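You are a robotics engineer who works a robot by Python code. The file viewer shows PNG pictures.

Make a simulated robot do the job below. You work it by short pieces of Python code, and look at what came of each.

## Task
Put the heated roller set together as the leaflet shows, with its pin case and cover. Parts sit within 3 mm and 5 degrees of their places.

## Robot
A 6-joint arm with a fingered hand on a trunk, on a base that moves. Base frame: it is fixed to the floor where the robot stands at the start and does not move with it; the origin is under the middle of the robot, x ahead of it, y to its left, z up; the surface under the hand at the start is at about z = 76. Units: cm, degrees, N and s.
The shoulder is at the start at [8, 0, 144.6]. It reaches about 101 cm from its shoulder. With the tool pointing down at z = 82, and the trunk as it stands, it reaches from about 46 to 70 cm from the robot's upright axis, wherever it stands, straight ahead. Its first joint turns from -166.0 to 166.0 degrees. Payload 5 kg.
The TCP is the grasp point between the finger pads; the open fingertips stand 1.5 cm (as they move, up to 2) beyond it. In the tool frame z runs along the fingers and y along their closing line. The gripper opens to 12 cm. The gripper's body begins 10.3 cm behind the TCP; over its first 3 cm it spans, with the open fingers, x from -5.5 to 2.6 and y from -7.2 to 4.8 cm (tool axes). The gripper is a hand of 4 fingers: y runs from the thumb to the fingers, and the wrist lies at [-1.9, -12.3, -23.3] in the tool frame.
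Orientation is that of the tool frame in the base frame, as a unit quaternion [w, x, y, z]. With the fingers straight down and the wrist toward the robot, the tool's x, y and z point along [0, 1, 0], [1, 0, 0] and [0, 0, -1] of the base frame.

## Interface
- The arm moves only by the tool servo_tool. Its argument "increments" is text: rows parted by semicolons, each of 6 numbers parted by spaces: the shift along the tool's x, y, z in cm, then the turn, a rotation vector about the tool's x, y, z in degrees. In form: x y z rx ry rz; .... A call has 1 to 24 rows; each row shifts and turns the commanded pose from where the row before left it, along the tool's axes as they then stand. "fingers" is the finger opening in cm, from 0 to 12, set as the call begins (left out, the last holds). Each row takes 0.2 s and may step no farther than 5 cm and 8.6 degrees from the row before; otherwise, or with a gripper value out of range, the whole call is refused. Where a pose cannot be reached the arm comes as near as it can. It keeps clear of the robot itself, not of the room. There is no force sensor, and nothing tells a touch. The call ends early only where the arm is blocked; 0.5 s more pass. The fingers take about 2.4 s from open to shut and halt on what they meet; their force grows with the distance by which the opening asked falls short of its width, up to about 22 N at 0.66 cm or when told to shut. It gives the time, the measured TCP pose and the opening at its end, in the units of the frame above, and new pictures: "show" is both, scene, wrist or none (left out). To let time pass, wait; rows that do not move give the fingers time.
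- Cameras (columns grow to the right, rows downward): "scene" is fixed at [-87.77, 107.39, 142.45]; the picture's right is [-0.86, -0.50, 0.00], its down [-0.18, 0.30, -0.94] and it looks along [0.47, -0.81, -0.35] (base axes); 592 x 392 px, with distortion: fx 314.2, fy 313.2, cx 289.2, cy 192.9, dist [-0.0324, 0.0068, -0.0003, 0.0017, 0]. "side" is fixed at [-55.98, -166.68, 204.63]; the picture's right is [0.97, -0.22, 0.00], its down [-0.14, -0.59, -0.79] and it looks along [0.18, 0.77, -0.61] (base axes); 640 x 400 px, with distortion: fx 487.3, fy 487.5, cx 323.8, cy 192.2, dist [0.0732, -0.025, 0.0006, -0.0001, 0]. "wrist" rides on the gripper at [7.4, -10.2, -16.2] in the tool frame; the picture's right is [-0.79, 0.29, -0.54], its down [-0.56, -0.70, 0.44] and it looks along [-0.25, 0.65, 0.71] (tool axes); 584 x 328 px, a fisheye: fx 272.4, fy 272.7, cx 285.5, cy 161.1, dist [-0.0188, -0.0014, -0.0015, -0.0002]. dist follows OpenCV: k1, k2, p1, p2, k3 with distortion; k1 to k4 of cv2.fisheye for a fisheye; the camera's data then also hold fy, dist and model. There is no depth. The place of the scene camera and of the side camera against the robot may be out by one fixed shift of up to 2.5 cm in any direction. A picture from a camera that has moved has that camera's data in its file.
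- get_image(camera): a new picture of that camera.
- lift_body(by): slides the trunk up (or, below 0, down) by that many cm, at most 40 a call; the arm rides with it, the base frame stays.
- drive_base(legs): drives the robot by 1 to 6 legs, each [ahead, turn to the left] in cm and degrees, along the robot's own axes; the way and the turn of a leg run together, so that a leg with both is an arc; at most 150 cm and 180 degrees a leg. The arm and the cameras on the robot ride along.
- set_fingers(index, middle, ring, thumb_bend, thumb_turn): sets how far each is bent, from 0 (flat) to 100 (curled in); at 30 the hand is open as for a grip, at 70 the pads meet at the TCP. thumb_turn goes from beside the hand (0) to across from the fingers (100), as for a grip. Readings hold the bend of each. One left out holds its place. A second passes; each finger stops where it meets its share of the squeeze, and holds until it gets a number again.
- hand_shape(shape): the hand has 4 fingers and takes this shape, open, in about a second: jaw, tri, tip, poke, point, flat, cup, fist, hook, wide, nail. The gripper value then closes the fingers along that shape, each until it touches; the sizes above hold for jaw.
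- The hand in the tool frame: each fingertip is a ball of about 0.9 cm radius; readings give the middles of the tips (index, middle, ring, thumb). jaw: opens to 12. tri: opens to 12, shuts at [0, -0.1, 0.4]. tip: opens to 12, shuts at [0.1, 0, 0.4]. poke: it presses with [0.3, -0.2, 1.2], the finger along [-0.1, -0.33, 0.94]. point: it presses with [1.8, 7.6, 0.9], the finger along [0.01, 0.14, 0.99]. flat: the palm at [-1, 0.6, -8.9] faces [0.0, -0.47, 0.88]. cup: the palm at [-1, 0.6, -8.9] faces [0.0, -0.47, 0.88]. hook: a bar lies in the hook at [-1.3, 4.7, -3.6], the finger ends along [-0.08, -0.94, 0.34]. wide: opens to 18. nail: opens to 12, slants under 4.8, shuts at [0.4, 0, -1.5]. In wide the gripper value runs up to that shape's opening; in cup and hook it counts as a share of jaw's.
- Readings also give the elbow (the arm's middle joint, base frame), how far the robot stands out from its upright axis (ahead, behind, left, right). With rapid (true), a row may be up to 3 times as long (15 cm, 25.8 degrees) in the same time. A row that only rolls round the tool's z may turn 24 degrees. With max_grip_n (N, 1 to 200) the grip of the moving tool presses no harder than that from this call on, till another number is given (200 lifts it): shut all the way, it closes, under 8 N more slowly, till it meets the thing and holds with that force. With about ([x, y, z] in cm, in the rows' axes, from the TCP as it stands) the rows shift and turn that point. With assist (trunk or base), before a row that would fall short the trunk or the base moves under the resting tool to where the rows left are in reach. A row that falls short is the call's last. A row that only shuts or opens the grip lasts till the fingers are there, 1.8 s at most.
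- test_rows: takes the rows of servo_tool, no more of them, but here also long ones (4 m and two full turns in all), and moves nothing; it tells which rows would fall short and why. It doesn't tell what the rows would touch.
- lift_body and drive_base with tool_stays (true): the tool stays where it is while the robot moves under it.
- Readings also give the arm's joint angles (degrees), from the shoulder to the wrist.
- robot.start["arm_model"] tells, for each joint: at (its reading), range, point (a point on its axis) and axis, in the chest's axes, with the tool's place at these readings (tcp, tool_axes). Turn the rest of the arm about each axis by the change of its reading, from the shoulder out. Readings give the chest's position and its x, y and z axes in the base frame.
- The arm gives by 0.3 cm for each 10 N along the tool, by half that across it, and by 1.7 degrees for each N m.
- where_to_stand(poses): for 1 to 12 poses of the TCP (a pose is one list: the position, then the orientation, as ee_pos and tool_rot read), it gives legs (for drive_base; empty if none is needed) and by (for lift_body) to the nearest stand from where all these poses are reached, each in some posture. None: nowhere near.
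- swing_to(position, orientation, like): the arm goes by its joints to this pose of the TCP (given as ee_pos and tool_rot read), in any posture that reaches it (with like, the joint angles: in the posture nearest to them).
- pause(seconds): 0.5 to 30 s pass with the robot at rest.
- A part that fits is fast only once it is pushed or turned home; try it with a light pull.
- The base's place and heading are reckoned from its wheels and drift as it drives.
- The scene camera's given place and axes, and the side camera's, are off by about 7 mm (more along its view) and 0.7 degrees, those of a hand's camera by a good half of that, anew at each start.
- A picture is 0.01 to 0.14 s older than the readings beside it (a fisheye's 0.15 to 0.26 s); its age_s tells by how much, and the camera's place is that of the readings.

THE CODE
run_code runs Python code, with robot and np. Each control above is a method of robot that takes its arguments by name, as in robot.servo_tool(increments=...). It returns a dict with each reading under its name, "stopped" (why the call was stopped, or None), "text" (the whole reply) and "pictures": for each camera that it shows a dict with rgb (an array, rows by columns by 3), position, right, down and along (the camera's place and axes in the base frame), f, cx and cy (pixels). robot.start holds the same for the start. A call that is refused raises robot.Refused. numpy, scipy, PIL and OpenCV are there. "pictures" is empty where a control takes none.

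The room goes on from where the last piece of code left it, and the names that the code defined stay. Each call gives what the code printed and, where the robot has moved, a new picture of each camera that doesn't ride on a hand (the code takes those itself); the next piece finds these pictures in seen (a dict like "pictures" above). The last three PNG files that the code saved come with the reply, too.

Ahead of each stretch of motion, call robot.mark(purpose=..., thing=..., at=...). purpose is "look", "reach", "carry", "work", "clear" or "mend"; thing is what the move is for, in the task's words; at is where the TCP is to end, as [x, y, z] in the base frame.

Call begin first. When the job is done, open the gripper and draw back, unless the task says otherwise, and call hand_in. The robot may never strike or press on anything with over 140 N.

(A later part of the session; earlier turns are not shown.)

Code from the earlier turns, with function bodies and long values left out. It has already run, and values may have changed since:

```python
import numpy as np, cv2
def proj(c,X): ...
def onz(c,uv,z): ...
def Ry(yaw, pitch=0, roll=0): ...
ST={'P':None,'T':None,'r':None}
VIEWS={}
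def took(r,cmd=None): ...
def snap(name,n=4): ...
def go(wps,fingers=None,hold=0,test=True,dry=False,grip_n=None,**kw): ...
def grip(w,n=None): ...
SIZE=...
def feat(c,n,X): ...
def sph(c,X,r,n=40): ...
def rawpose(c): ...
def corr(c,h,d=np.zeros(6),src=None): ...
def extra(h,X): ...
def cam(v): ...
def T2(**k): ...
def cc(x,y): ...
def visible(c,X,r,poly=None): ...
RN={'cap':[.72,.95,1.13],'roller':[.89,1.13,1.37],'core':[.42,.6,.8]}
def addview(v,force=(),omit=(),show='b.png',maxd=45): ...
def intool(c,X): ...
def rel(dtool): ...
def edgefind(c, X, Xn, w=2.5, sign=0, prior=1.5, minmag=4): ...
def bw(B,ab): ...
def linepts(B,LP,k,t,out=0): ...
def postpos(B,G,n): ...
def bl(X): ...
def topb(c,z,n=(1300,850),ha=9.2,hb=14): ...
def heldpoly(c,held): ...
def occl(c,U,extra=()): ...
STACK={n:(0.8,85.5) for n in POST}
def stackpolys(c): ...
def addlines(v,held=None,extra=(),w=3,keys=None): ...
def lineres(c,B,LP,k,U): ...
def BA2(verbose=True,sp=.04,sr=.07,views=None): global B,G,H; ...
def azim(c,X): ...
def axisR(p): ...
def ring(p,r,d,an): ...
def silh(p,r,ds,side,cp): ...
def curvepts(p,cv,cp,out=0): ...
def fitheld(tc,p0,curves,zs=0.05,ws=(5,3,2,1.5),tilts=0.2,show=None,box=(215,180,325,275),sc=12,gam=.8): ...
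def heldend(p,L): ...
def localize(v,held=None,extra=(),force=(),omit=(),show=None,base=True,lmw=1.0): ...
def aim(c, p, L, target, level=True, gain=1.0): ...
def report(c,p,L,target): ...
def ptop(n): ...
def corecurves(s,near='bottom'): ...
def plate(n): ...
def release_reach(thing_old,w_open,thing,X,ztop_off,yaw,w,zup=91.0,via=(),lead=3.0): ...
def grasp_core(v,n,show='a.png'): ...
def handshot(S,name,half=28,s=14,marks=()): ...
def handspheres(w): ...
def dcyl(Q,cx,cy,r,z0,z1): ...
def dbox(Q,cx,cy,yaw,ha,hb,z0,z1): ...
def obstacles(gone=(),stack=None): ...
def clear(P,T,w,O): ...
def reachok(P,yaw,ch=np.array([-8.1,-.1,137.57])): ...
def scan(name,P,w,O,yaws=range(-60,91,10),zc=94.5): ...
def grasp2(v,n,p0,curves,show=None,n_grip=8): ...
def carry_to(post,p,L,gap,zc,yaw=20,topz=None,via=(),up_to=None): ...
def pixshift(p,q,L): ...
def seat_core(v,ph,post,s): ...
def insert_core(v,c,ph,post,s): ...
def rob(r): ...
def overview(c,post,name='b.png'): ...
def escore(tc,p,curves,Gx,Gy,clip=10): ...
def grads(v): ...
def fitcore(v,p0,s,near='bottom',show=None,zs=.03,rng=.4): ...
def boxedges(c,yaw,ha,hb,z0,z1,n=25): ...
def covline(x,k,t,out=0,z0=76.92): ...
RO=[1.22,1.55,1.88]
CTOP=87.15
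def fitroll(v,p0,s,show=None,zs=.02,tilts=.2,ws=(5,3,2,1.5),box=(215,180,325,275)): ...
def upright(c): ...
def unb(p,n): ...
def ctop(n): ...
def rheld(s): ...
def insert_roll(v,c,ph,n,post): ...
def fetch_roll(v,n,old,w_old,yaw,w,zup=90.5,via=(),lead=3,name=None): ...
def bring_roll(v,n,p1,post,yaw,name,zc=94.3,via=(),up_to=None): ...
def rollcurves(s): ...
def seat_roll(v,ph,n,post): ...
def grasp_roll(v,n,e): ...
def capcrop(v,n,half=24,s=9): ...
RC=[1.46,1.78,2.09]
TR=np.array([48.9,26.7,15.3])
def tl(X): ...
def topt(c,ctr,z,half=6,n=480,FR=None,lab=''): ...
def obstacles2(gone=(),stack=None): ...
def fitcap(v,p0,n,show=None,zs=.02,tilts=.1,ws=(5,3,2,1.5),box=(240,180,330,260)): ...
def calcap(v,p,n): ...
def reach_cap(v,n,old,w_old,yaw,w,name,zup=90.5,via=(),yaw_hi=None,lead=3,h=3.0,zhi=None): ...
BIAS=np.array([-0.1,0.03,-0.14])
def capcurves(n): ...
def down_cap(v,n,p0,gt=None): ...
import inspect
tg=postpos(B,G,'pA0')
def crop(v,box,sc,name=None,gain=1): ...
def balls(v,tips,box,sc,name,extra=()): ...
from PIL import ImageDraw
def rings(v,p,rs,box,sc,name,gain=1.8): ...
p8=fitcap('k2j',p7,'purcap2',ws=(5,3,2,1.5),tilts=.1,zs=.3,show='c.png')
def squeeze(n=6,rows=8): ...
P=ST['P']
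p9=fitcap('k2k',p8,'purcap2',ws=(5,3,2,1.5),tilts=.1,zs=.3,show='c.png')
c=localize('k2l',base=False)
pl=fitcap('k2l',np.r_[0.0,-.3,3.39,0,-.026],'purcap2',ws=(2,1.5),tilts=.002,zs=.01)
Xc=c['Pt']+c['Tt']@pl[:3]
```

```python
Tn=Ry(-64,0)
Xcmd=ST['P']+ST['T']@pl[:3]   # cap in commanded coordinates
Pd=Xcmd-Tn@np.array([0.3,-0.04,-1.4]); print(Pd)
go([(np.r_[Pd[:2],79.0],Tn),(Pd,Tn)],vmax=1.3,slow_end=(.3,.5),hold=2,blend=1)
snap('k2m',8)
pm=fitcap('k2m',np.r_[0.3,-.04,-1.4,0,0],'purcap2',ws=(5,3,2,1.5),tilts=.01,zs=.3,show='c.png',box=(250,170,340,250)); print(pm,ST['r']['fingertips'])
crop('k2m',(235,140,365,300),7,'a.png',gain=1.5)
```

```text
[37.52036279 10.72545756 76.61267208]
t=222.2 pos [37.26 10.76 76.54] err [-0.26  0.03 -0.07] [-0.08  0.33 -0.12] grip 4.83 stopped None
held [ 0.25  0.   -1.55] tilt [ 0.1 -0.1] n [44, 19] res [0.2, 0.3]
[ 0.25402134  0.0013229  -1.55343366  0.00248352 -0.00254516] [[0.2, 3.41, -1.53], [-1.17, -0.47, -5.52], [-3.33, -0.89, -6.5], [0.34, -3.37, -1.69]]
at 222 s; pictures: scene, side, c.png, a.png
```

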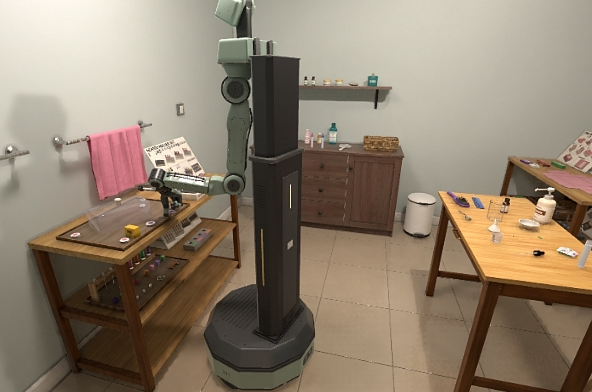

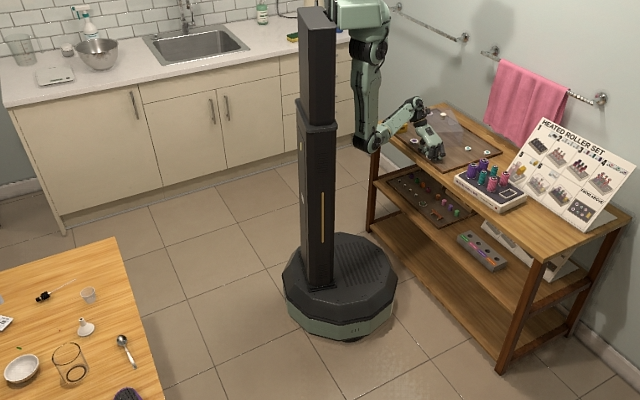

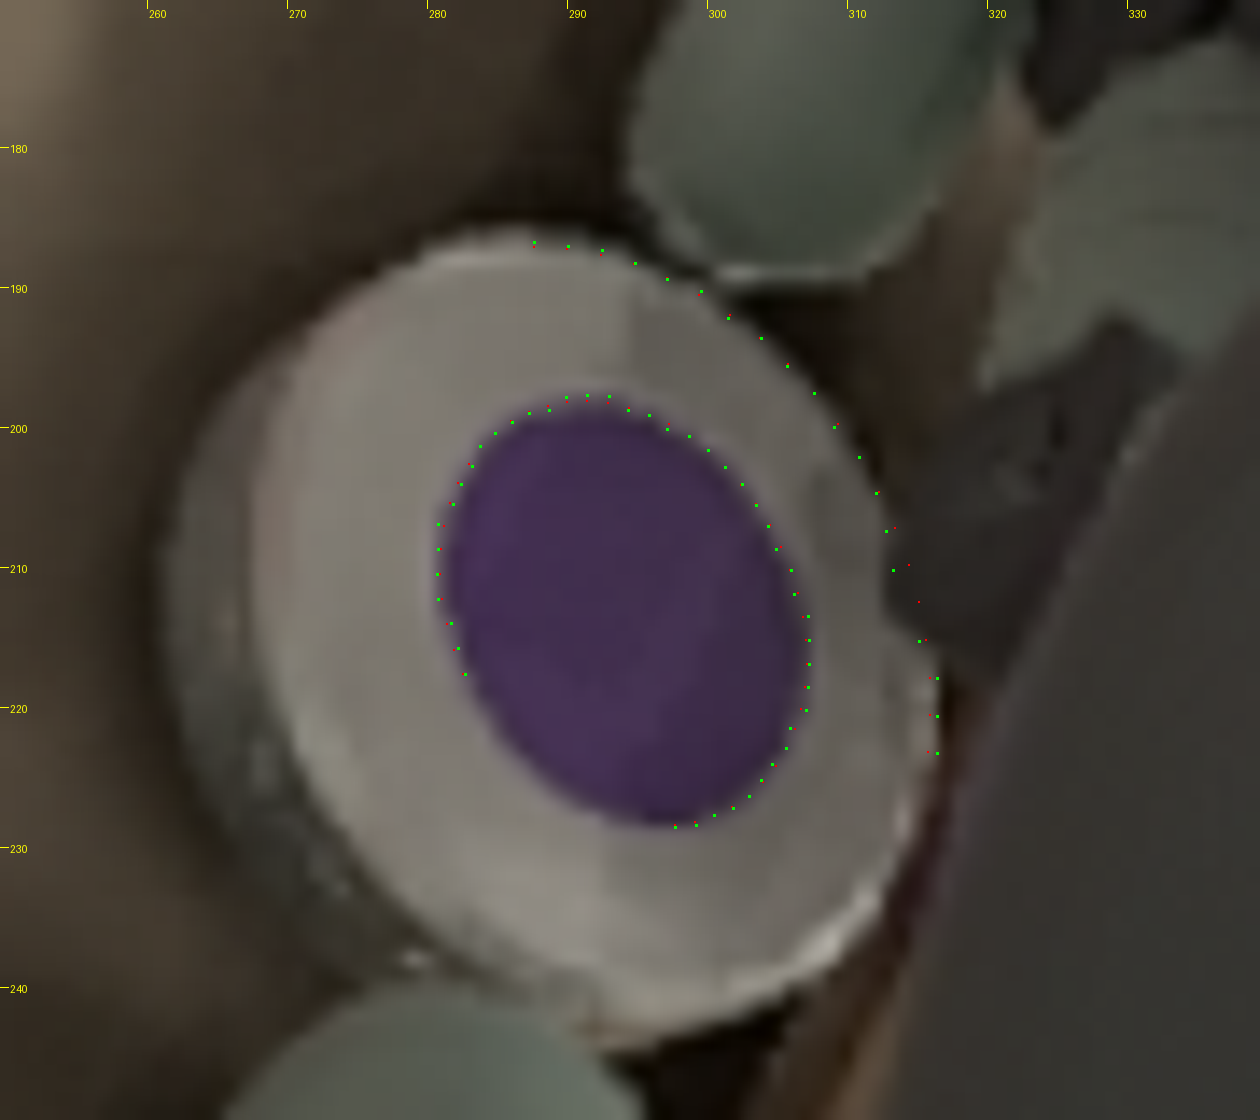

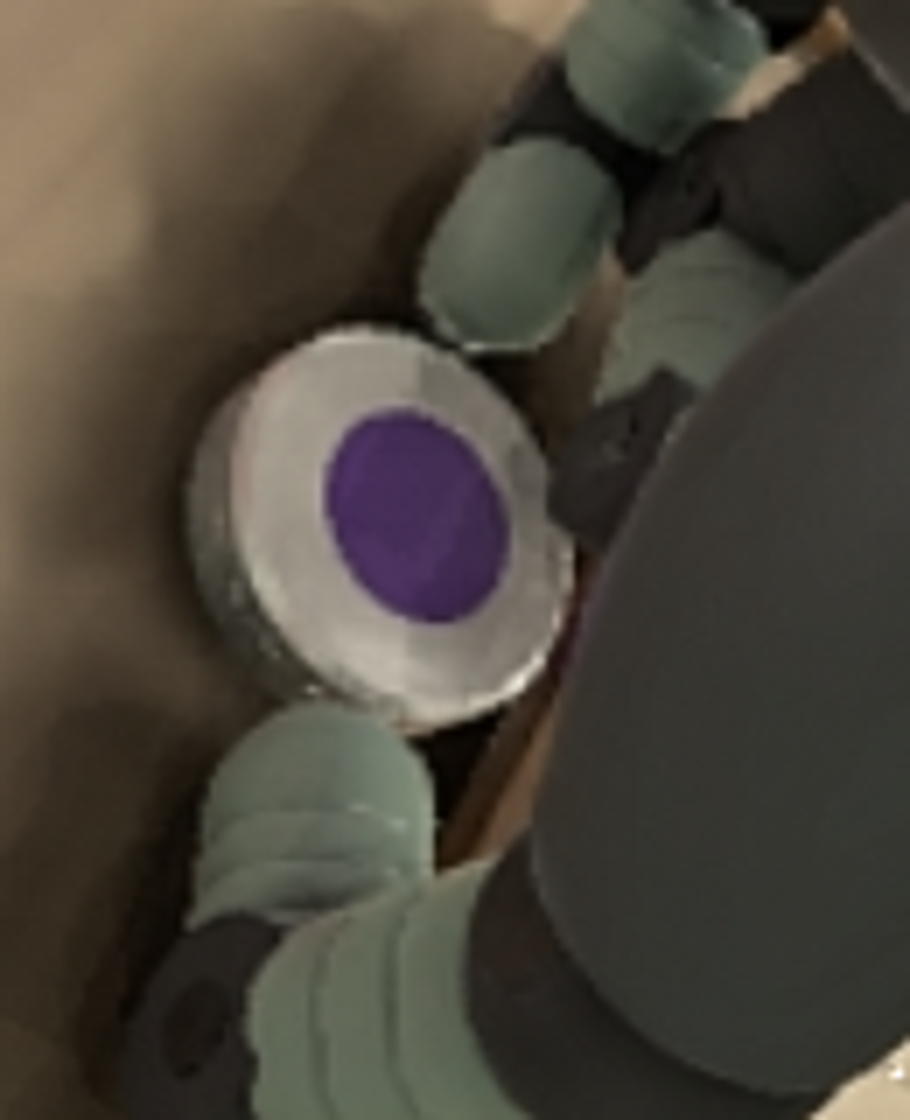

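```python
go([(ST['P']+[0,0,-.42],Tn)],vmax=.5)
print(ST['r']['fingertips'])
r=squeeze(5,8)
snap('k2n',8)
pn=fitcap('k2n',np.r_[0.27,0,-1.8,0,0],'purcap2',ws=(5,3,2,1.5),tilts=.1,zs=.3,show='c.png',box=(250,170,340,250)); print(pn,ST['r']['fingertips'])
```

```text
t=222.7 pos [37.32 10.76 76.22] err [-0.2   0.03  0.03] [-0.16  0.2  -0.12] grip 4.82 stopped None
[[0.2, 3.32, -1.43], [-1.17, -0.47, -5.52], [-3.33, -0.89, -6.5], [0.34, -3.37, -1.69]]
t=225.0 pos [37.41 10.82 76.24] err [0. 0. 0.] [0. 0. 0.] grip 3.73 stopped None
  tips [[0.27, 2.71, -1.48], [-1.1, -0.32, -6.84], [-3.26, -0.53, -7.55], [0.29, -2.92, -1.65]] [70.0, 100.0, 100.0, 48.0, 100.0]
held [ 0.25 -0.11 -1.8 ] tilt [-0.1 -0.7] n [44, 20] res [0.15, 0.11]
[ 0.24990361 -0.11428404 -1.79587564 -0.00210012 -0.01235681] [[0.27, 2.71, -1.48], [-1.1, -0.32, -6.84], [-3.26, -0.53, -7.55], [0.29, -2.92, -1.65]]
at 225 s; pictures: scene, side, c.png
```

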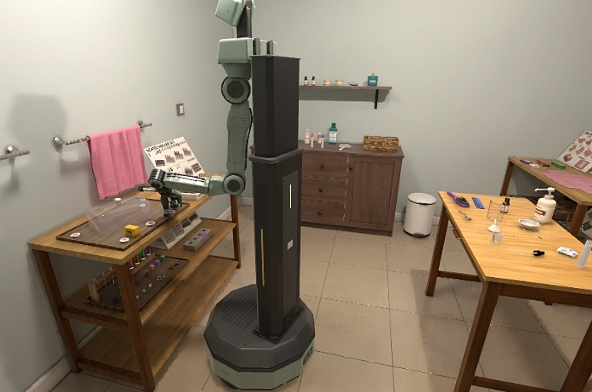

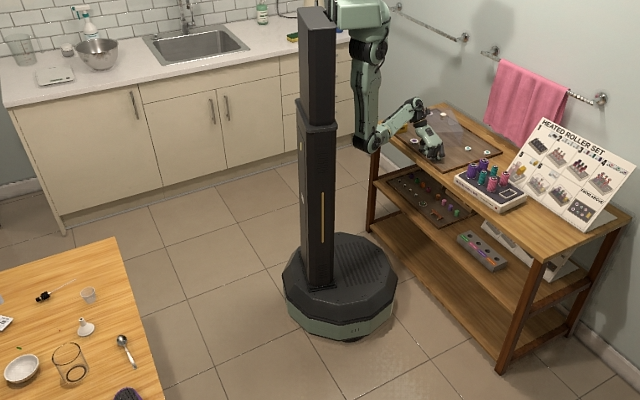

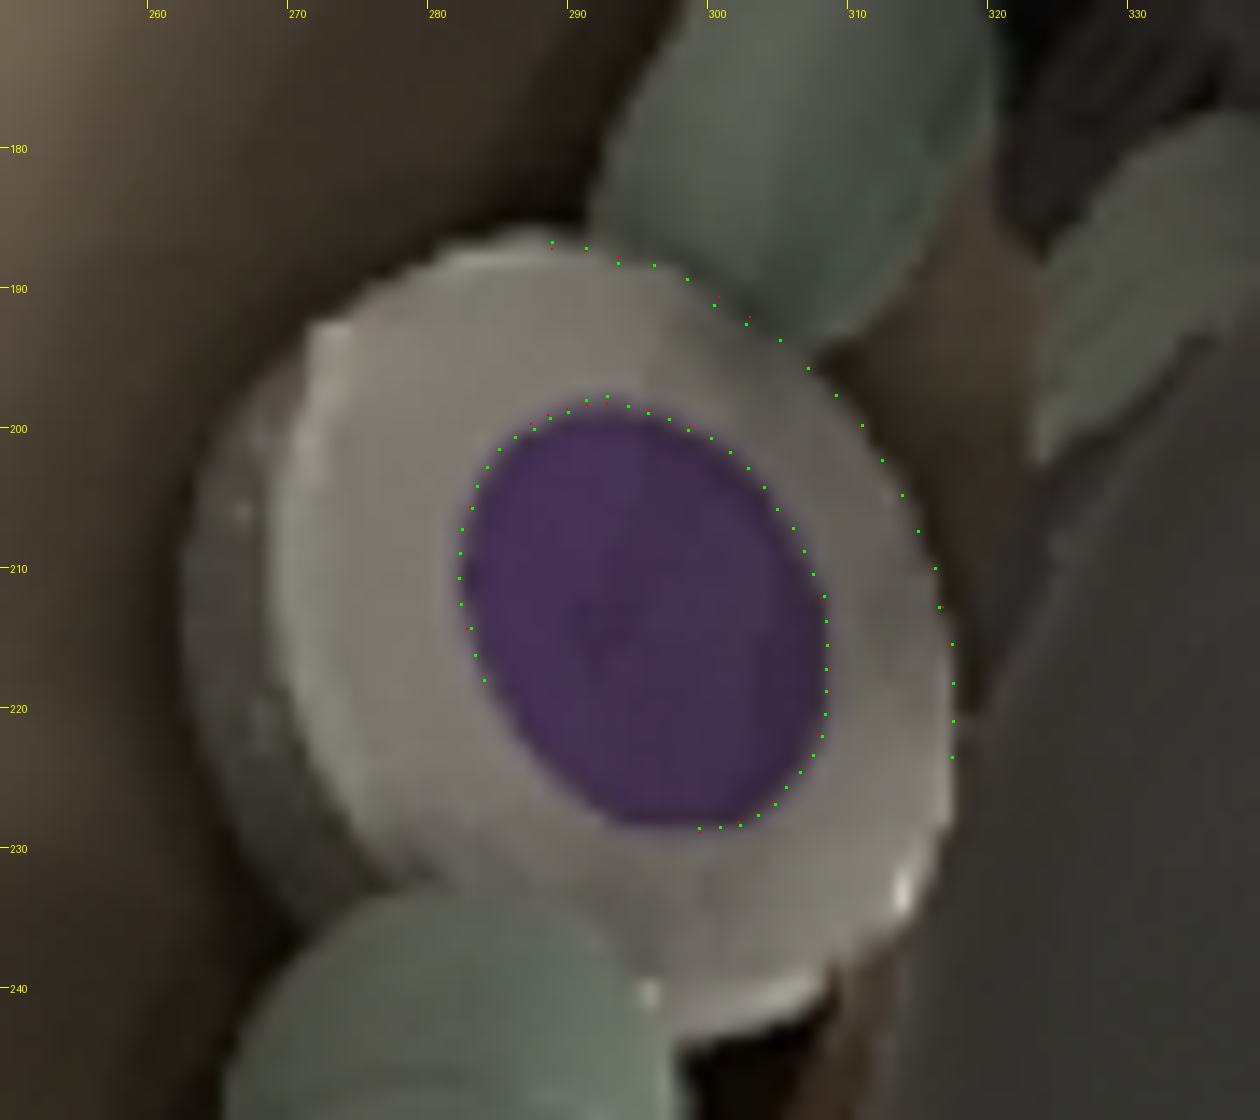

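```python
robot.mark(purpose='carry',thing='purple cap',at=[float(tg[0]),float(tg[1]),85.8])
go([(ST['P']+[0,0,3.2],Tn)],vmax=.8,hold=1)
snap('k2o',8)
po=fitcap('k2o',pn,'purcap2',ws=(5,3,2,1.5),tilts=.1,zs=.3,show='c.png',box=(250,170,340,250)); print(po,ST['r']['fingertips'])
```

```text
t=226.4 pos [37.46 10.78 79.36] err [-0.06  0.05 -0.03] [ 0.03  0.36 -0.12] grip 3.67 stopped None
held [ 0.26 -0.15 -1.75] tilt [0.7 0.5] n [44, 15] res [0.11, 0.61]
[ 0.26239102 -0.15451641 -1.74603163  0.01190498  0.00794763] [[0.27, 2.71, -1.48], [-1.1, -0.32, -6.84], [-3.26, -0.53, -7.55], [0.36, -2.89, -1.59]]
at 226 s; pictures: scene, side, c.png
```

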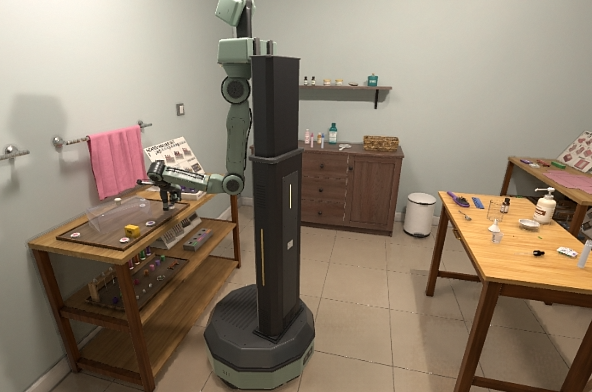

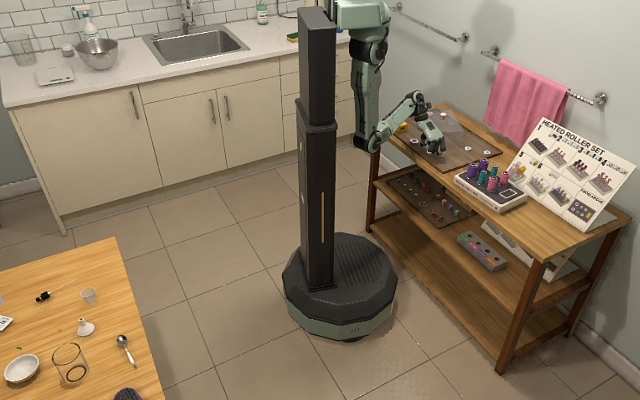

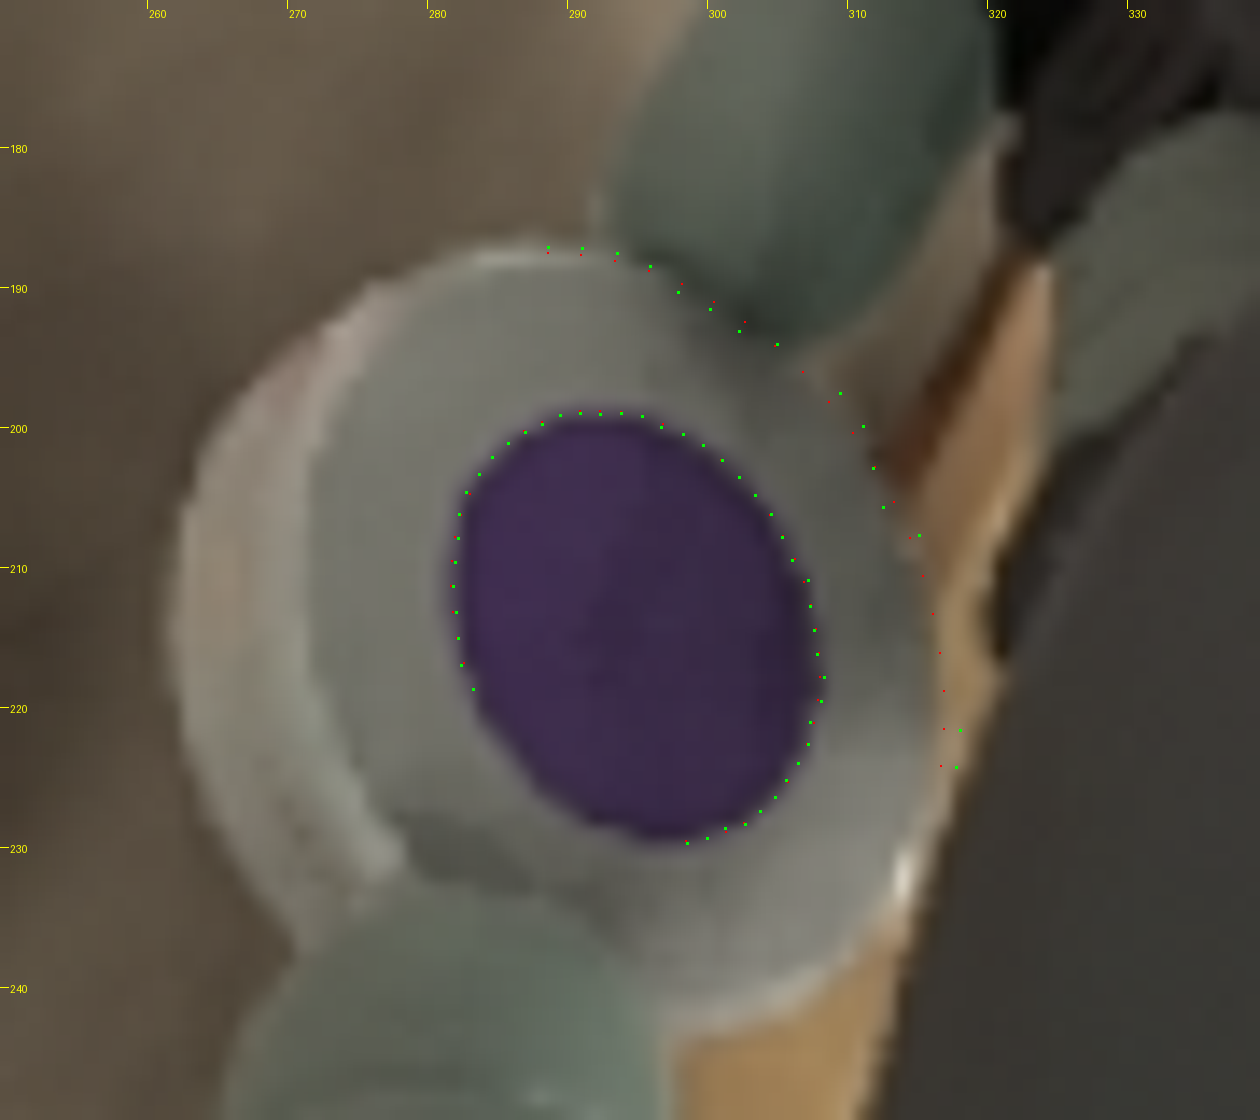

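```python
print(STACK)
import dis
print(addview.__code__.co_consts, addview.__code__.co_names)
CAPL=1.11
post='pB0'; tg=ctop(post); 
robot.mark(purpose='carry',thing='purple cap',at=[float(tg[0]),float(tg[1]),85.75])
T=Ry(-16); Pt=tg+[0,0,1.1]-T@heldend(po,CAPL)-BIAS; P=ST['P']; print(Pt)
wps=[(np.r_[P[:2]+[.8,-1],83.0],Ry(-58)),(np.array([43.5,2,89.5]),Ry(-32)),(np.r_[Pt[:2],90.0],T),(Pt,T)]
go(wps,hold=3,blend=3,slow_start=(.8,1.2),dry=True)
```

```text
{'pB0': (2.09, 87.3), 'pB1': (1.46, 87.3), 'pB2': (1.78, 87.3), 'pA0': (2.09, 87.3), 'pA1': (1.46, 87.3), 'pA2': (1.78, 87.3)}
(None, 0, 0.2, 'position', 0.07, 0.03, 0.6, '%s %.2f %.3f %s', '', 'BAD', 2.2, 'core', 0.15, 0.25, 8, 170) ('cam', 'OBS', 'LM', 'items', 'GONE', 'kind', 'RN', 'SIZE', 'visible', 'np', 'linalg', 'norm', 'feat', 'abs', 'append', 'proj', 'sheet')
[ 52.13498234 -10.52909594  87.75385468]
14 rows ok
at 226 s; pictures: scene, side
```

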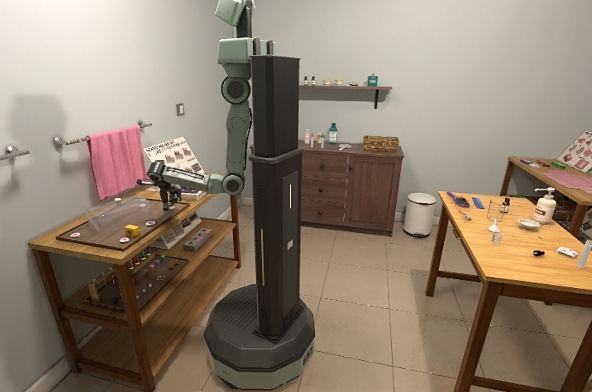

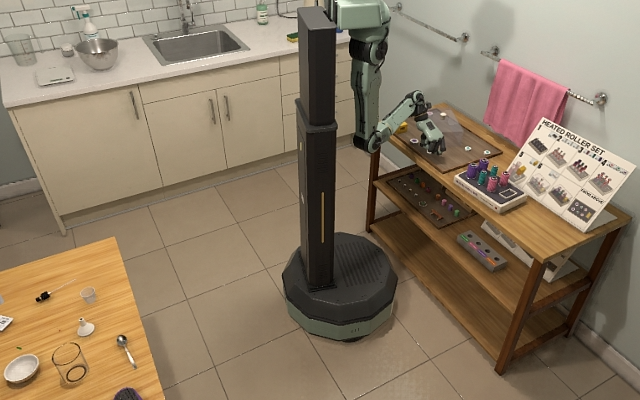

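```python
go(wps,hold=3,blend=3,slow_start=(.8,1.2))
snap('m1a',8)
pa=fitcap('m1a',po,'purcap2',ws=(5,3,2,1.5),tilts=.1,zs=.3,show='c.png',box=(250,170,340,250)); print(ST['r']['fingertips'])
c=localize('m1a',held=[(2.3,-1.8),(2.3,-.6)])
report(c,pa,CAPL,tg)
def ovposts(v,c,box,sc,name,gain=1.2,capped=()):
    im=crop(v,box,sc,gain=gain); d=ImageDraw.Draw(im); a=np.linspace(0,2*np.pi,50)
    for n in ['pA0','pA1','pA2','pB0','pB1','pB2']:
        X0=ctop(n); s=SIZE[n]
        rs=[(RO[s],86.4,(255,0,0)),(RN['core'][s],CTOP,(0,255,0)),(RO[s],80.9,(255,255,0))]
        if n in capped: rs=[(RC[s]-.09,87.45,(255,0,0)),(RN['cap'][s],87.5,(0,255,0)),(RO[s],80.9,(255,255,0))]
        for r,z,col in rs:
            for u in proj(c,np.c_[X0[0]+r*np.cos(a),X0[1]+r*np.sin(a),z+0*a]):
                x,y=(u[0]+.5-box[0])*sc,(u[1]+.5-box[1])*sc; d.ellipse([x-1,y-1,x+1,y+1],fill=col)
    im.save(name)
ovposts('m1a',c,(190,130,400,320),6,'a.png',gain=1.4)
```

```text
t=229.3 pos [ 52.06 -10.46  87.74] err [-0.07  0.07 -0.01] [ 0.09  0.07 -0.01] grip 3.66 stopped None
held [ 0.28 -0.16 -1.68] tilt [0.  1.2] n [44, 18] res [0.1, 0.18]
[[0.27, 2.71, -1.48], [-1.1, -0.32, -6.84], [-3.26, -0.53, -7.55], [0.36, -2.89, -1.59]]
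loc m1a [-0.    0.08  0.06 -0.03 -0.12  0.02] lm 2 rms 0.07 {'pl': (20, -0.02), 'pn': (18, 0.0), 'pf': (9, -0.13), 'wf': (15, 0.2)} true-cmd [-0.18 -0.01 -0.07]
end [ 51.9  -10.24  88.26] off [-0.07 -0.04  1.11] lean [ 0.9 -0.2]
at 229 s; pictures: scene, side, c.png, a.png
```

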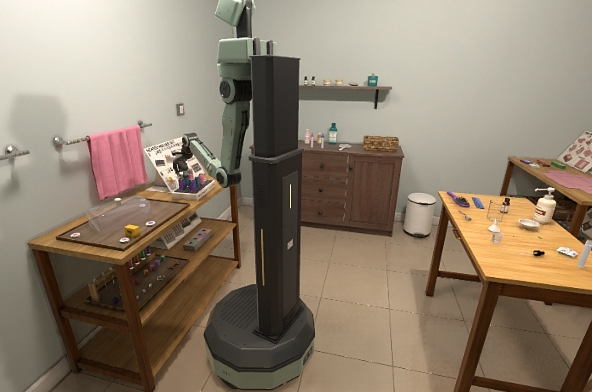

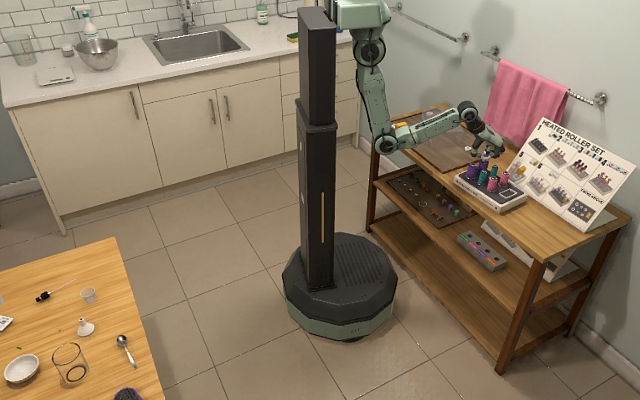

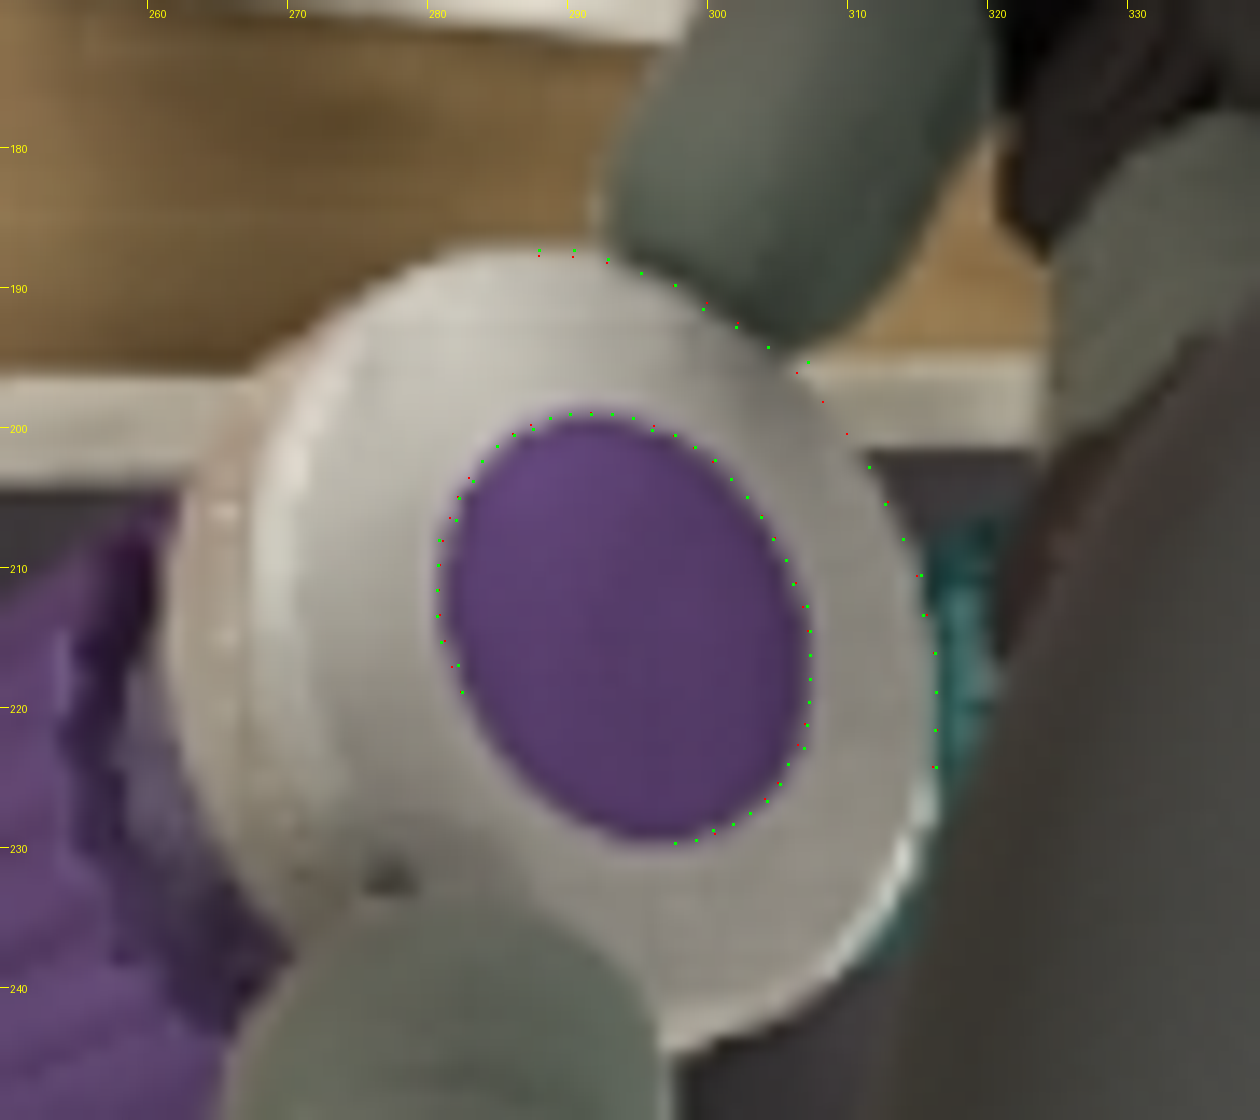

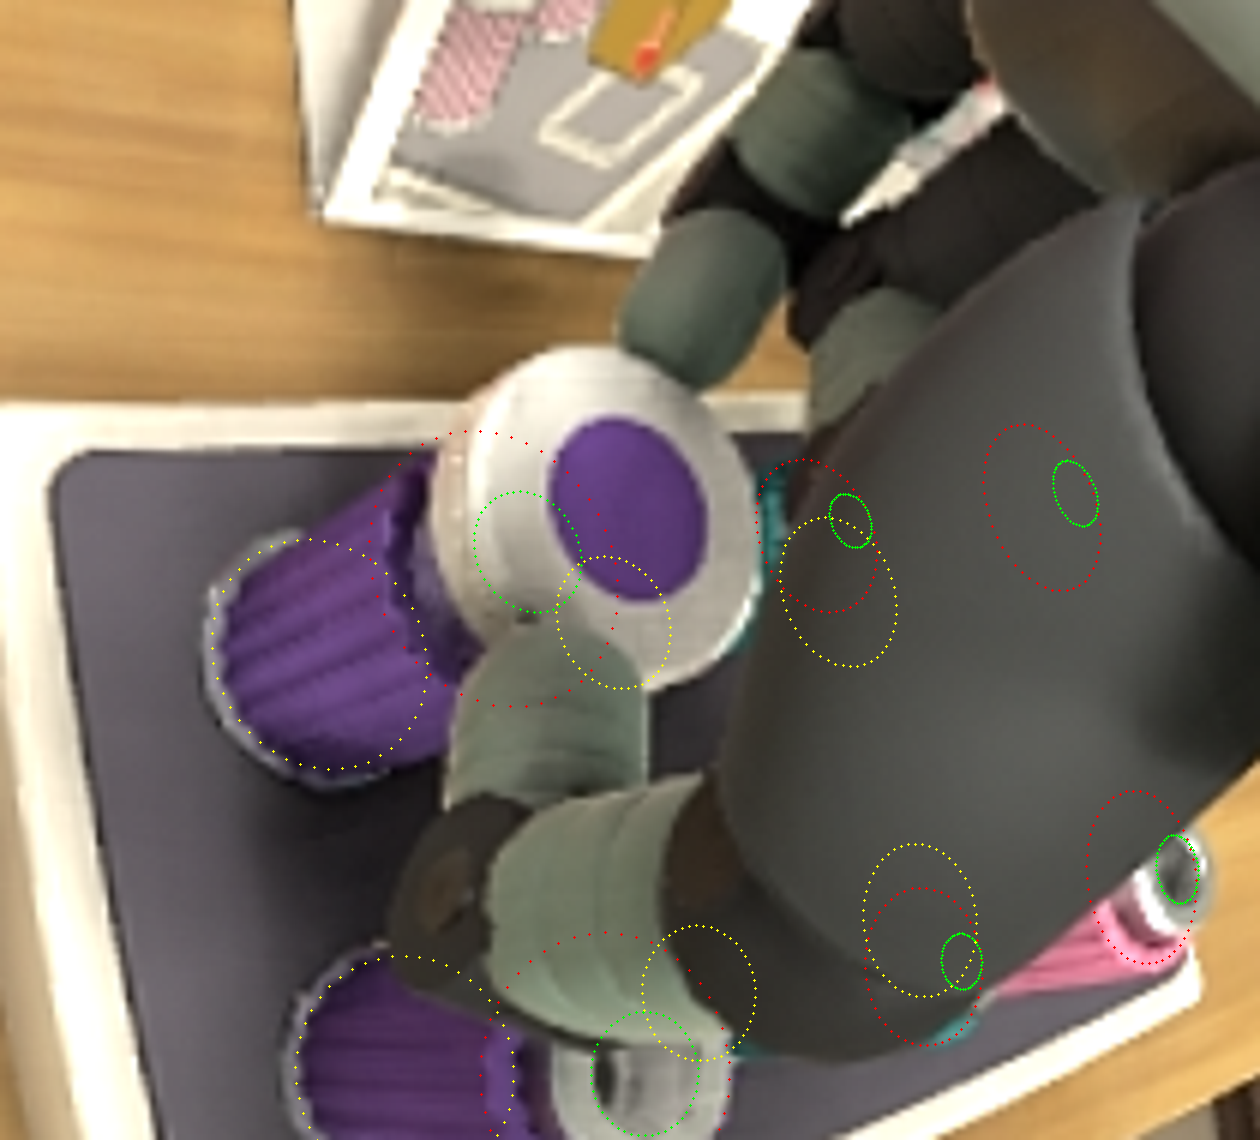

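```python
def seat_cap(v,n,post,c,p,zb=86.35):
    tg=ctop(post)
    P1,T1=aim(c,p,CAPL,tg+[0,0,.45],level=False)
    P2=P1+[0,0,zb-(CTOP+.45)]
    go([(P1,T1),(P2,T1)],vmax=.45,hold=2,blend=.1)
    snap(v,8)
    pb=fitcap(v,p,n,ws=(5,3,2,1.5),tilts=.1,zs=.3,show='c.png',box=(250,170,340,250)); print(ST['r']['fingertips'])
    c=localize(v,held=[(2.3,-1.8),(2.3,-.6)])
    report(c,pb,CAPL,tg); print('dot z',(c['Pt']+c['Tt']@pb[:3]).round(2))
    return c,pb
x=aim(c,pa,CAPL,tg+[0,0,.45],level=False); print(x, ST['P'])
```

```text
(array([ 52.2030664 , -10.48750905,  87.09873388]), array([[ 0.27563736,  0.9612617 ,  0.        ],
       [ 0.9612617 , -0.27563736,  0.        ],
       [ 0.        ,  0.        , -1.        ]])) [ 52.13498234 -10.52909594  87.75385468]
at 229 s; pictures: none, as the robot has not moved
```

```python
c,pb=seat_cap('m1b','purcap2','pB0',c,pa)
ovposts('m1b',c,(190,130,400,320),6,'a.png',gain=1.4,capped=['pB0'])
```

```text
t=230.8 pos [ 52.06 -10.45  85.99] err [-0.14  0.04  0.14] [ 0.09  0.07 -0.01] grip 3.67 stopped None
held [ 0.21 -0.07 -1.74] tilt [-0.2 -0.2] n [44, 19] res [0.14, 0.13]
[[0.27, 2.71, -1.48], [-1.1, -0.32, -6.84], [-3.24, -0.6, -7.62], [0.21, -2.88, -1.74]]
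loc m1b [ 0.1   0.11  0.08 -0.07  0.01  0.02] lm 2 rms 0.09 {'pl': (20, -0.04), 'pn': (14, -0.01), 'pf': (9, -0.22), 'wf': (15, 0.14)} true-cmd [-0.26  0.    0.08]
end [ 51.93 -10.27  86.56] off [-0.04 -0.08 -0.59] lean [-0.4  0.1]
dot z [ 51.94 -10.27  87.67]
at 231 s; pictures: scene, side, c.png, a.png
```

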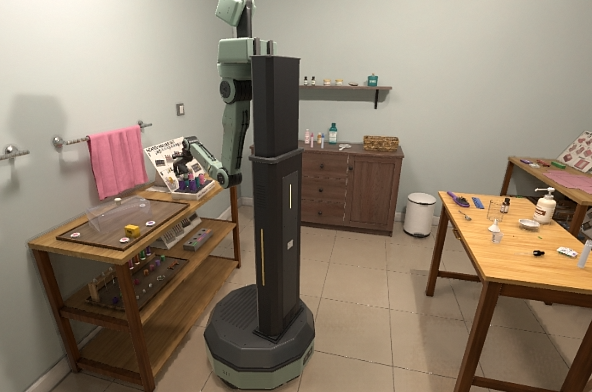

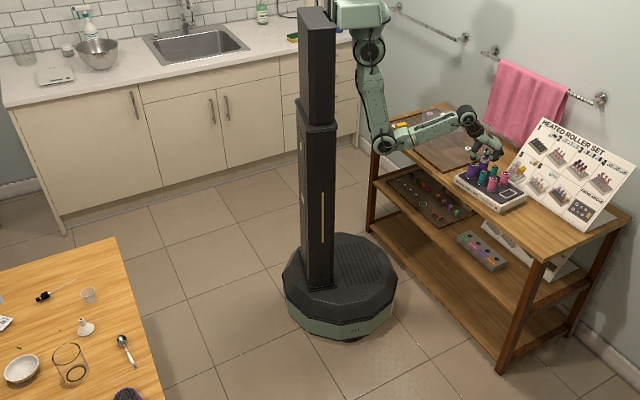

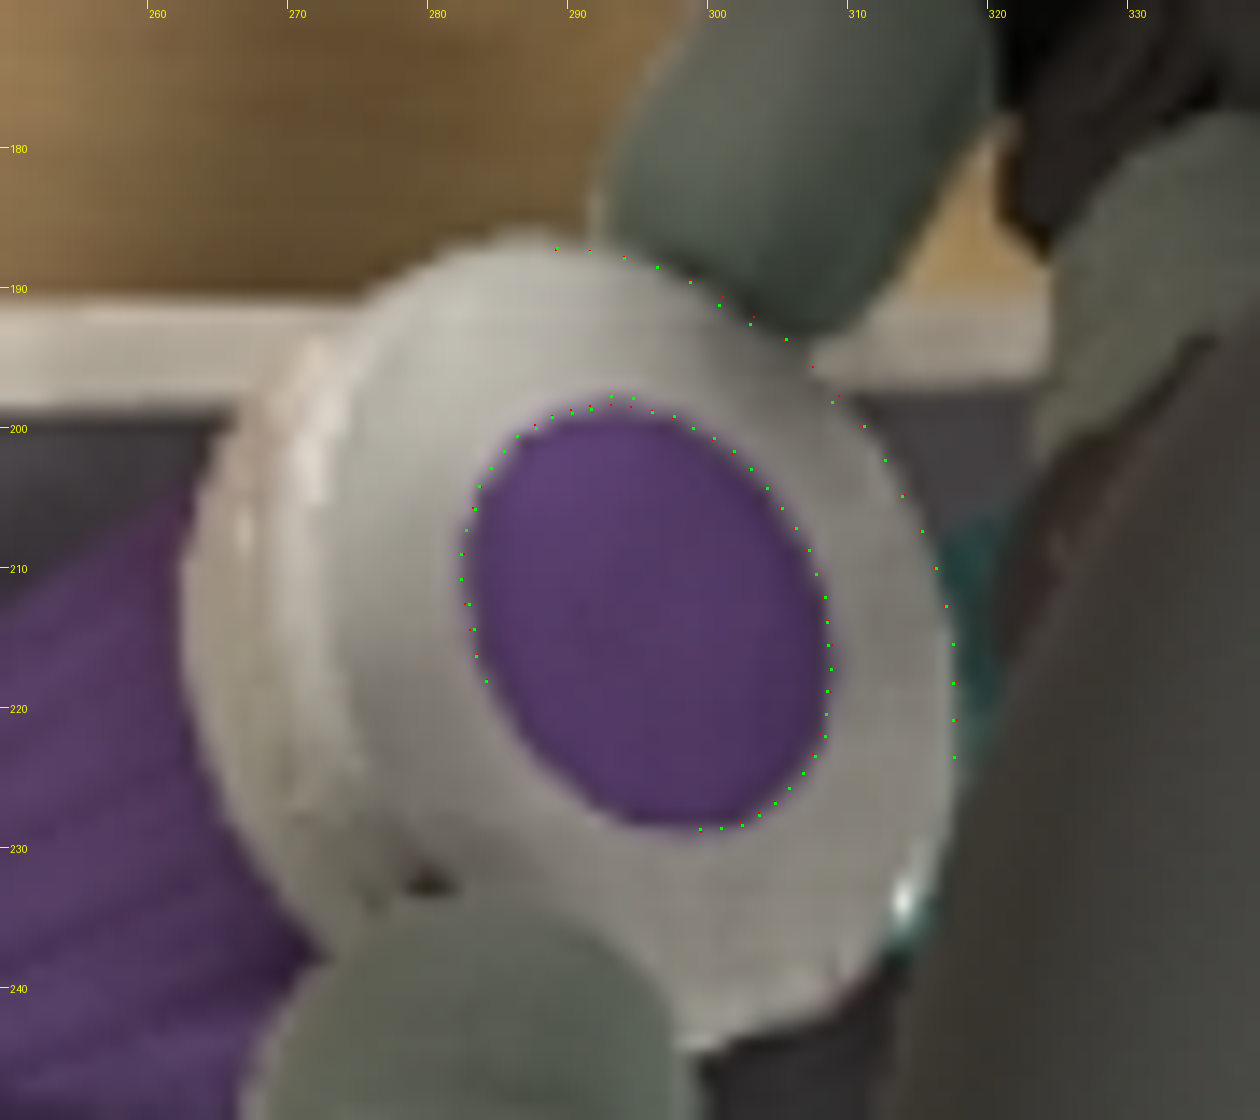

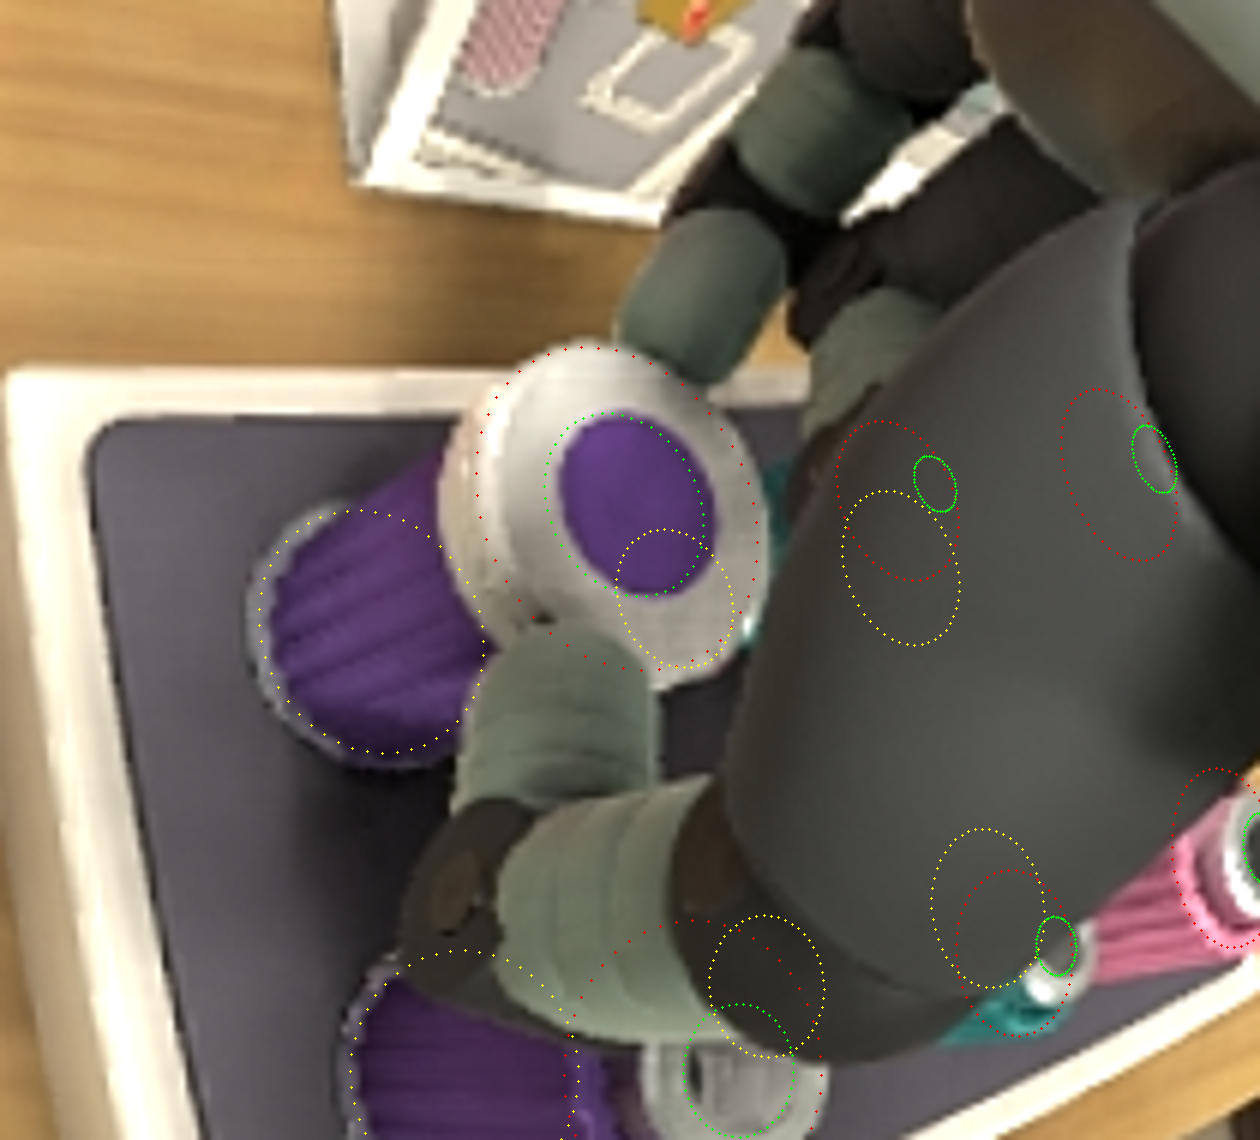

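```python
crop('m1a',(200,0,460,150),5,'a.png',gain=1.0)
print(list(VIEWS))
crop('vC',(0,0,584,328),2,'b.png')
```

```text
['v0', 'v1', 'v2', 'vA', 'vB', 'vC', 'g1a', 'g1b', 'g1c', 'g1d', 'p1a', 'p1b', 'p1c', 'p1d', 'p1e', 'p1f', 'g2a', 'g2b', 'g2c', 'p2a', 'p2b', 'p2c', 'g3a', 'g3b', 'g3c', 'p3a', 'p3b', 'p3c', 'g4a', 'g4b', 'g4c', 'p4a', 'p4b', 'p4c', 'g5a', 'g5b', 'g5c', 'p5a', 'p5b', 'p5c', 'g6a', 'g6b', 'g6c', 'p6a', 'p6b', 'p6c', 'r1a', 'r1b', 'r1c', 'q1a', 'q1b', 'q1c', 'r2a', 'r2b', 'r2c', 'q2a', 'q2b', 'q2c', 'r3a', 'r3b', 'r3c', 'q3a', 'q3b', 'q3c', 'r4a', 'r4b', 'r4c', 'q4a', 'q4a2', 'q4b', 'q4c', 'r5a', 'r5b', 'r5c', 'q5a', 'q5b', 'q5c', 'r6a', 'r6b', 'r6c', 'q6a', 'q6b', 'q6c', 'k1a', 'k1b', 'k1c', 'k2c', 'k2d', 'k2e', 'k2f', 'k2g', 'k2h', 'k2i', 'k2j', 'k2k', 'k2l', 'k2m', 'k2n', 'k2o', 'm1a', 'm1b']
at 231 s; pictures: a.png, b.png
```

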